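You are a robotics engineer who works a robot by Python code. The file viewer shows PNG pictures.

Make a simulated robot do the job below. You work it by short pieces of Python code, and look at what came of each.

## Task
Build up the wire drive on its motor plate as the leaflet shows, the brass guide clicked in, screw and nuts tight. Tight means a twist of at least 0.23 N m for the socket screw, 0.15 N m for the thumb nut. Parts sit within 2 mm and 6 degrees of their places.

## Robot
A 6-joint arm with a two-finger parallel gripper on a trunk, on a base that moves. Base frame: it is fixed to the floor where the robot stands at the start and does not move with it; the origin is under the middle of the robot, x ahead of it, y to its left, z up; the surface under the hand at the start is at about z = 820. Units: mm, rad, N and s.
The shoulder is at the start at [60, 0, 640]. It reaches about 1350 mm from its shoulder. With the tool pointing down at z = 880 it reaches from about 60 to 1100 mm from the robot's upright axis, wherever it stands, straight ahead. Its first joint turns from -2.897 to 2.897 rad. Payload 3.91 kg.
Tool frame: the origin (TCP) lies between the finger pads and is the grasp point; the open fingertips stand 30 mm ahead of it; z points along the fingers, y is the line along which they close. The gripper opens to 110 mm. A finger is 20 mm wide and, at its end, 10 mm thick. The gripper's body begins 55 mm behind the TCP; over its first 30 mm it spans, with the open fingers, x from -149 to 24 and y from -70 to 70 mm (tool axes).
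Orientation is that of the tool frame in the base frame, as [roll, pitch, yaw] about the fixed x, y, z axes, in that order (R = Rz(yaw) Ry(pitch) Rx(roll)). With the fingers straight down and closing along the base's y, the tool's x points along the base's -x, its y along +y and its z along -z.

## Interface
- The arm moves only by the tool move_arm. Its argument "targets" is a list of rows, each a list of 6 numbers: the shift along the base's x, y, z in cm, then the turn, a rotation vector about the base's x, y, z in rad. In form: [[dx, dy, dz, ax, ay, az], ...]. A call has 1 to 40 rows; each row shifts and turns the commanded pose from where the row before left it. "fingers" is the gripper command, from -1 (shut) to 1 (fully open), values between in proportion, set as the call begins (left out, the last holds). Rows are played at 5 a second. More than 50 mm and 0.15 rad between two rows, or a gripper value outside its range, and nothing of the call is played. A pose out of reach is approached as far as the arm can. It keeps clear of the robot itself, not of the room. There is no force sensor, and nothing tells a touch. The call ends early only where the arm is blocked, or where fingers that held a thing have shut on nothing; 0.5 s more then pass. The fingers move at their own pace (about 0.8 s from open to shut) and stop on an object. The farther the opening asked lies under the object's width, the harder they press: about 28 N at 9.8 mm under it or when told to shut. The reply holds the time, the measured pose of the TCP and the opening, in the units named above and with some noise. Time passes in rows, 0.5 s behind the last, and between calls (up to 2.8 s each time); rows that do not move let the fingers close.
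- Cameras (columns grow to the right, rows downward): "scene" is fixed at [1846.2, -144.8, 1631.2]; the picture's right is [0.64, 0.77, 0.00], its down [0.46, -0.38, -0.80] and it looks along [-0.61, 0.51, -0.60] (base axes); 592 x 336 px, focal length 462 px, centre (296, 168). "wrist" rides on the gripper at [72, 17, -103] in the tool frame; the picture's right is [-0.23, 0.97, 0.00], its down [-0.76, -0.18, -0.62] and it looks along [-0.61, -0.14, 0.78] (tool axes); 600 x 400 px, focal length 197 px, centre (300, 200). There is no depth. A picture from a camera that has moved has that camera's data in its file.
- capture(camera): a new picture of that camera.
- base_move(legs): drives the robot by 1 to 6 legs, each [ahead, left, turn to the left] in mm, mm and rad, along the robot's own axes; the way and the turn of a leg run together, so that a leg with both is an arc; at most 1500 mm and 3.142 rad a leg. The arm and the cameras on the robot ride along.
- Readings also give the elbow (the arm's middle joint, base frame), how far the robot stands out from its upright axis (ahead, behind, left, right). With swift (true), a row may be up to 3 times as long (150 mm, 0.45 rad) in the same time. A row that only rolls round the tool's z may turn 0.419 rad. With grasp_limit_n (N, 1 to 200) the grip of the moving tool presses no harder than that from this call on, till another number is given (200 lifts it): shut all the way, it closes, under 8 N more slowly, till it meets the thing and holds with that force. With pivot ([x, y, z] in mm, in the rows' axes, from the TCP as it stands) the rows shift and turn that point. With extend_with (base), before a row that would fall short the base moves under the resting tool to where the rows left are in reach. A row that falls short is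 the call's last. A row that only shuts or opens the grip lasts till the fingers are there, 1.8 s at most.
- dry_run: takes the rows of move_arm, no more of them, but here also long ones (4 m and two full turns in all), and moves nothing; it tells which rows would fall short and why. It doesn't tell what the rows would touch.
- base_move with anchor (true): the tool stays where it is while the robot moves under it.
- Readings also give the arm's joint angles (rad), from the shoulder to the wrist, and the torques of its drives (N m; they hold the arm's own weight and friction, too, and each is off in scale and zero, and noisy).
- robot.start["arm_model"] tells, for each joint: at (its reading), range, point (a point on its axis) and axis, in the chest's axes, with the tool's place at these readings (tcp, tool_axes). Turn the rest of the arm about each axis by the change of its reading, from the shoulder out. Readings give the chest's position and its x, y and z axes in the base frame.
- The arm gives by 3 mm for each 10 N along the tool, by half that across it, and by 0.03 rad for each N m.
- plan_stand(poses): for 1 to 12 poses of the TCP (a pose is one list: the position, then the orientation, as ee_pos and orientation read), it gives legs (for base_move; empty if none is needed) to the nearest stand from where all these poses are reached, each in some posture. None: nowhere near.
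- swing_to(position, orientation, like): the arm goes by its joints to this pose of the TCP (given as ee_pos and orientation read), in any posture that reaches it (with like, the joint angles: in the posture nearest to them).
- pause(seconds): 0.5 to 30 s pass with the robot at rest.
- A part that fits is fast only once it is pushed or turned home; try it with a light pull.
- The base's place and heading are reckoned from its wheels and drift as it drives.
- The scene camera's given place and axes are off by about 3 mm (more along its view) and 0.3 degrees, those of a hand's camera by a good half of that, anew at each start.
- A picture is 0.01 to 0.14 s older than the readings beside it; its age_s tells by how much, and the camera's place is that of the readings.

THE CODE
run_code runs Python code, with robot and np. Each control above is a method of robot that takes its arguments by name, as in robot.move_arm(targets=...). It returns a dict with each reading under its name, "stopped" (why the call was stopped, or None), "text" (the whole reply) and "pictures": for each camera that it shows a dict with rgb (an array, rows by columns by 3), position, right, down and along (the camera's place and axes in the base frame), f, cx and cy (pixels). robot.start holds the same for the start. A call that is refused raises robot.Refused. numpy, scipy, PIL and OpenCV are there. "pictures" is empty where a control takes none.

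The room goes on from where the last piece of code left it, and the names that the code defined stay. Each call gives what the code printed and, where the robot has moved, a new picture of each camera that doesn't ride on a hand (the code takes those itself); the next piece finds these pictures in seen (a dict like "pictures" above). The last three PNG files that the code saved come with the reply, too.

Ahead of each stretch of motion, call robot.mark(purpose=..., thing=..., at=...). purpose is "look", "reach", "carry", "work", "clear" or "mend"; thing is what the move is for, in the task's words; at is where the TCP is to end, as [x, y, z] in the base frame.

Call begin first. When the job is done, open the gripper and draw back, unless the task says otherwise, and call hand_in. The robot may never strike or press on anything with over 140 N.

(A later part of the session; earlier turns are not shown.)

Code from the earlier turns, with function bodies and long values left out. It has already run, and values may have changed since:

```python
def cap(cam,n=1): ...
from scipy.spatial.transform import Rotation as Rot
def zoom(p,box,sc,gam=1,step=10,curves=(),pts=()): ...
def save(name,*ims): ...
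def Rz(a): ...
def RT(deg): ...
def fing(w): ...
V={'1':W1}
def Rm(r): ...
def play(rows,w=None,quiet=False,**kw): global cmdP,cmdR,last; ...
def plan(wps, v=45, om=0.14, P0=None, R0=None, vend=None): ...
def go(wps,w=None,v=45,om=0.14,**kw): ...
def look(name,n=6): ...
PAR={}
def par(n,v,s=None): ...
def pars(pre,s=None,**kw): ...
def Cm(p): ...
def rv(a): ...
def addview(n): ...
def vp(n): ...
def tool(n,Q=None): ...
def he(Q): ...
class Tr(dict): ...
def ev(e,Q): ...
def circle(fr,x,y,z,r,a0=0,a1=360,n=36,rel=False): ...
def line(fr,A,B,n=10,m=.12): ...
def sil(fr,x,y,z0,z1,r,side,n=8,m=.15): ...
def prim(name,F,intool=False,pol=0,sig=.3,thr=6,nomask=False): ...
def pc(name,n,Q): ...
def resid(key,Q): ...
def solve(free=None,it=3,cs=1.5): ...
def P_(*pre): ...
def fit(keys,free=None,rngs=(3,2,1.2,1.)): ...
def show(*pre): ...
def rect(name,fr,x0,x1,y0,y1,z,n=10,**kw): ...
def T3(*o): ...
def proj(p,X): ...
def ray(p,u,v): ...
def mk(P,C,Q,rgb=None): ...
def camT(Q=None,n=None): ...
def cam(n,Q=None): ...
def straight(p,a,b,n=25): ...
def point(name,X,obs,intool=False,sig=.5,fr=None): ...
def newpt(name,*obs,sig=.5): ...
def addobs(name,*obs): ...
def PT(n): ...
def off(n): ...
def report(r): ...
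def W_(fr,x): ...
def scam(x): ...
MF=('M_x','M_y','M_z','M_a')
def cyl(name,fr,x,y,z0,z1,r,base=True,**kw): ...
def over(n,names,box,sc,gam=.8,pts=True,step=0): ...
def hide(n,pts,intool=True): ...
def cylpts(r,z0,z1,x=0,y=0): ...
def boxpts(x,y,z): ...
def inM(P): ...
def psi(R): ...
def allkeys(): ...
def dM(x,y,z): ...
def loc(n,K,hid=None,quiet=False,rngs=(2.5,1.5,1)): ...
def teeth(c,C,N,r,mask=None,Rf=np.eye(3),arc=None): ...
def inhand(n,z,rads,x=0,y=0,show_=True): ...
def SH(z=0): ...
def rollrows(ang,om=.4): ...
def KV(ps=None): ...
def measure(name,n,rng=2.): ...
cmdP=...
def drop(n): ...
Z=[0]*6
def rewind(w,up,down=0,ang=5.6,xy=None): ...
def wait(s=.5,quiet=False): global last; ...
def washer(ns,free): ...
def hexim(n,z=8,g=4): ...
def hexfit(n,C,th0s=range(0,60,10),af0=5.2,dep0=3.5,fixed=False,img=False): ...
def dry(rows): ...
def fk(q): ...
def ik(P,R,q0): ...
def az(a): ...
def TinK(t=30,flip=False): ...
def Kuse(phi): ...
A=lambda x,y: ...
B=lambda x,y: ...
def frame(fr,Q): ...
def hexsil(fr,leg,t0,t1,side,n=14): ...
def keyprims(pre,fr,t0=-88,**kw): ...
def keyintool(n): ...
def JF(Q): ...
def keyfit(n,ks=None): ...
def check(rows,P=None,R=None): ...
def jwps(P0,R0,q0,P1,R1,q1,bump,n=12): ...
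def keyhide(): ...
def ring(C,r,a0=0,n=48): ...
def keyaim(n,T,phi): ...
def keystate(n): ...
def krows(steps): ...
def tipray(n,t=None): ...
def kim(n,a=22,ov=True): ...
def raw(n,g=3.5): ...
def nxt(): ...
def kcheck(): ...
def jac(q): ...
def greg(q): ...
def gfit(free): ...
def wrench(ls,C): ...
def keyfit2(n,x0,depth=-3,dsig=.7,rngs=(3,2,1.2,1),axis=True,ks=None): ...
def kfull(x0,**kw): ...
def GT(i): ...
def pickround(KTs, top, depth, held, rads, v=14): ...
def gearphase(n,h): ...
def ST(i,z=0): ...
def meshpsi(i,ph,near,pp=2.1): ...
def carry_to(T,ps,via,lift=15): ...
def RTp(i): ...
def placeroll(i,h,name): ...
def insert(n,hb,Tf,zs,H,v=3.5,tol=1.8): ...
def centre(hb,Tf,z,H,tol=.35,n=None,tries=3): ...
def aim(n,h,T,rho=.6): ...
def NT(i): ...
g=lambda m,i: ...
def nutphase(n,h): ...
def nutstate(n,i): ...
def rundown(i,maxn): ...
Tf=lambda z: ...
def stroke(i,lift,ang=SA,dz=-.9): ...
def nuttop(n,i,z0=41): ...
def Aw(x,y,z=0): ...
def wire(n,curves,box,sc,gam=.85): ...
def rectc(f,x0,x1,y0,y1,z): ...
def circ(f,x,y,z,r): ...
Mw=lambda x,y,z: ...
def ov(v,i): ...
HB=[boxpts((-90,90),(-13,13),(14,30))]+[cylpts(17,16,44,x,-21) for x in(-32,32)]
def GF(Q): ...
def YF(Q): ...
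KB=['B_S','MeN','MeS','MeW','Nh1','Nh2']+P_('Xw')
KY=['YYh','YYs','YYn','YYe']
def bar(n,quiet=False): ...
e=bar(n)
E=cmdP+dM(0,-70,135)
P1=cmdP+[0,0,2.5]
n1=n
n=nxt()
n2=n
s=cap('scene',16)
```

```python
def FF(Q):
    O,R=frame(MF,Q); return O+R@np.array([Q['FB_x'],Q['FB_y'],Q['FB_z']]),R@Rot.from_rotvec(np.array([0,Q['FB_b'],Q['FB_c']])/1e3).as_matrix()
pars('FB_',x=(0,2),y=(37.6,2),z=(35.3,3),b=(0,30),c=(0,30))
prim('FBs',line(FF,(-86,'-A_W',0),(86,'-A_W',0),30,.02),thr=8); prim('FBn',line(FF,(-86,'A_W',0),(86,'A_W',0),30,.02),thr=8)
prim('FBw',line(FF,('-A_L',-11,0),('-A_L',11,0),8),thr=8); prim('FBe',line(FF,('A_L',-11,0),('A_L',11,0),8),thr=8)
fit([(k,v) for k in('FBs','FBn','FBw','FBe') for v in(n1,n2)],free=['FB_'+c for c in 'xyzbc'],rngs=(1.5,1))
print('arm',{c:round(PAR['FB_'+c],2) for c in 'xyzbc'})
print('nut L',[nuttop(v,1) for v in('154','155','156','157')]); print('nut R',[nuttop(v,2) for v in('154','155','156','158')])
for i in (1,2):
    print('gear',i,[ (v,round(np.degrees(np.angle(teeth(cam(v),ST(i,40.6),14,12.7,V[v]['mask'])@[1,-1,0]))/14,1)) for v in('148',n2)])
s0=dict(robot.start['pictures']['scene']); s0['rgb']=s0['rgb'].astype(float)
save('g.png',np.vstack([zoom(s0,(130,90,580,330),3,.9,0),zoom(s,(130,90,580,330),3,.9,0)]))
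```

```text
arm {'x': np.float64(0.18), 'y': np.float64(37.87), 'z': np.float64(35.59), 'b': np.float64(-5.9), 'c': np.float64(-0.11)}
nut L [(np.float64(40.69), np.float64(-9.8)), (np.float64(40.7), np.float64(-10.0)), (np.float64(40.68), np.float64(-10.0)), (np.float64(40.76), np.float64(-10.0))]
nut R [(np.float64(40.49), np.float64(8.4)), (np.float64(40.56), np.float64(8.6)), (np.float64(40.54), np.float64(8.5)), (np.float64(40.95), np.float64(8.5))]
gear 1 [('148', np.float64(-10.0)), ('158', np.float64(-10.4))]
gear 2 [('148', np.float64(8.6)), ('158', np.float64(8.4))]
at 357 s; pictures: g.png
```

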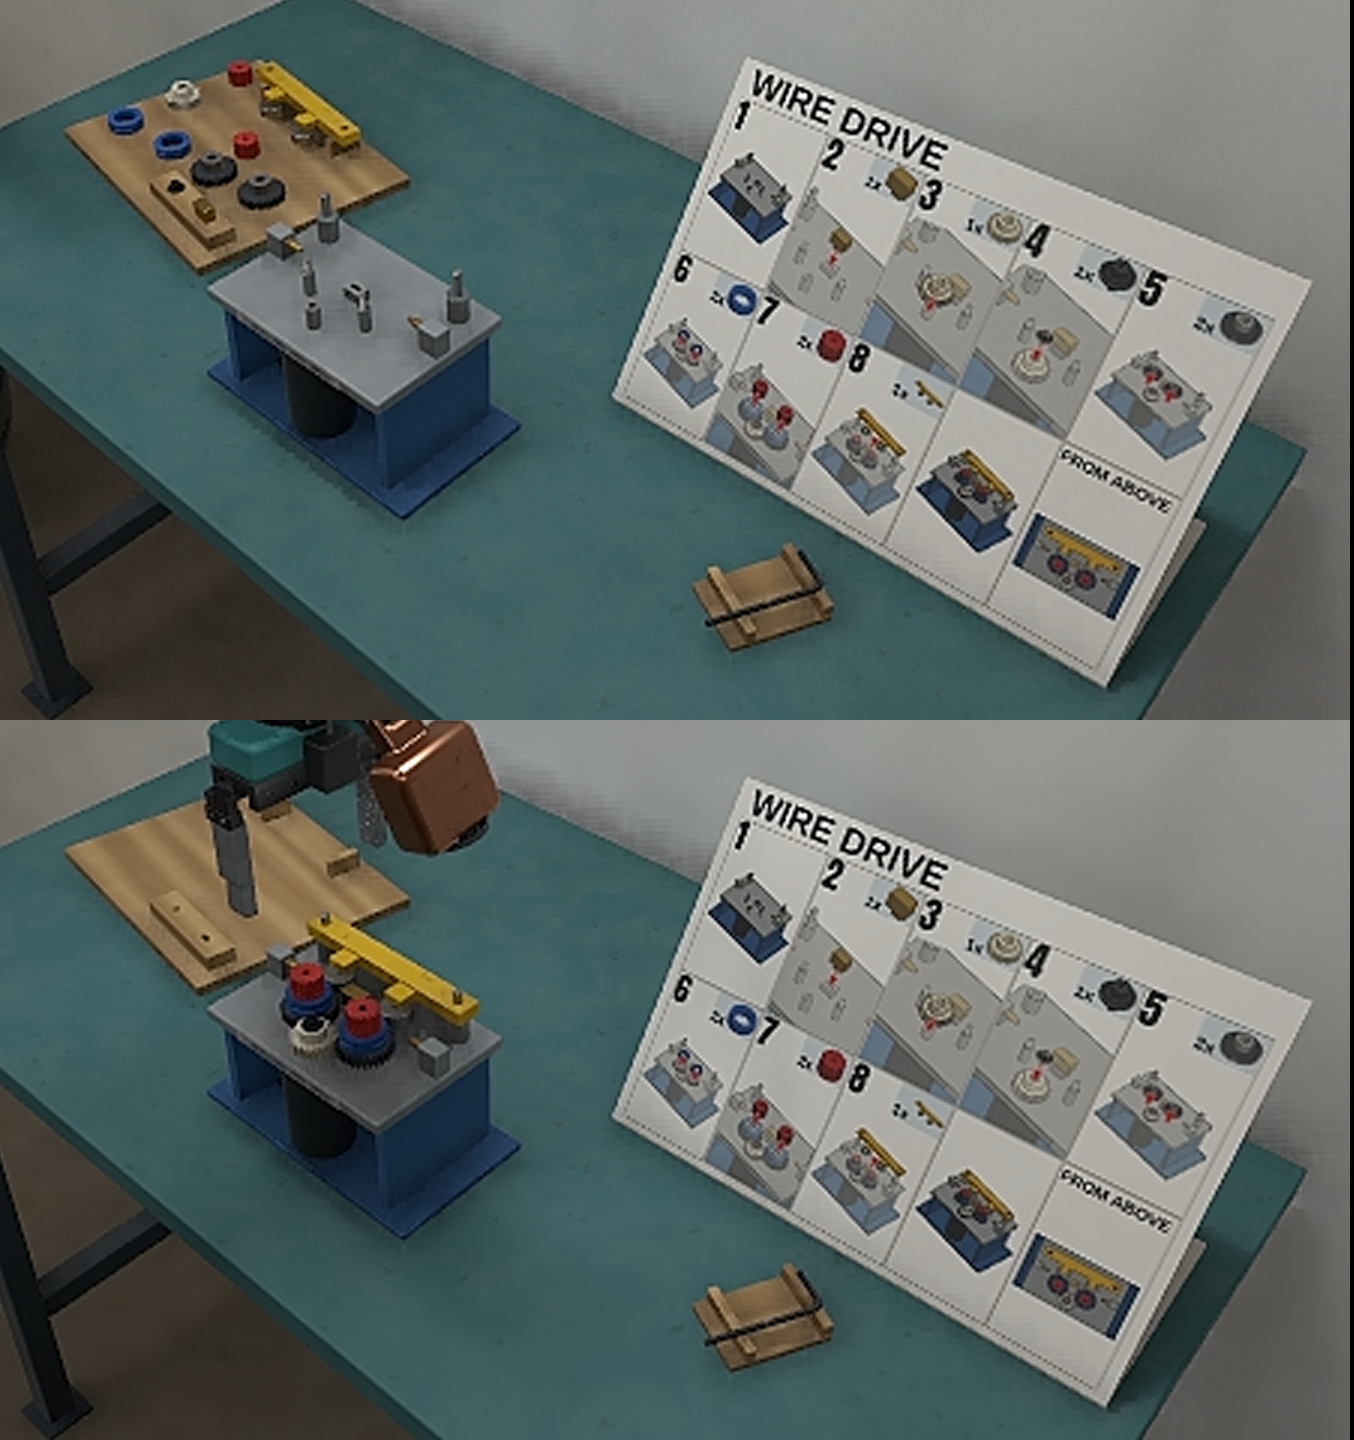

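Request:
hand_in()

```text
Handed in.
```

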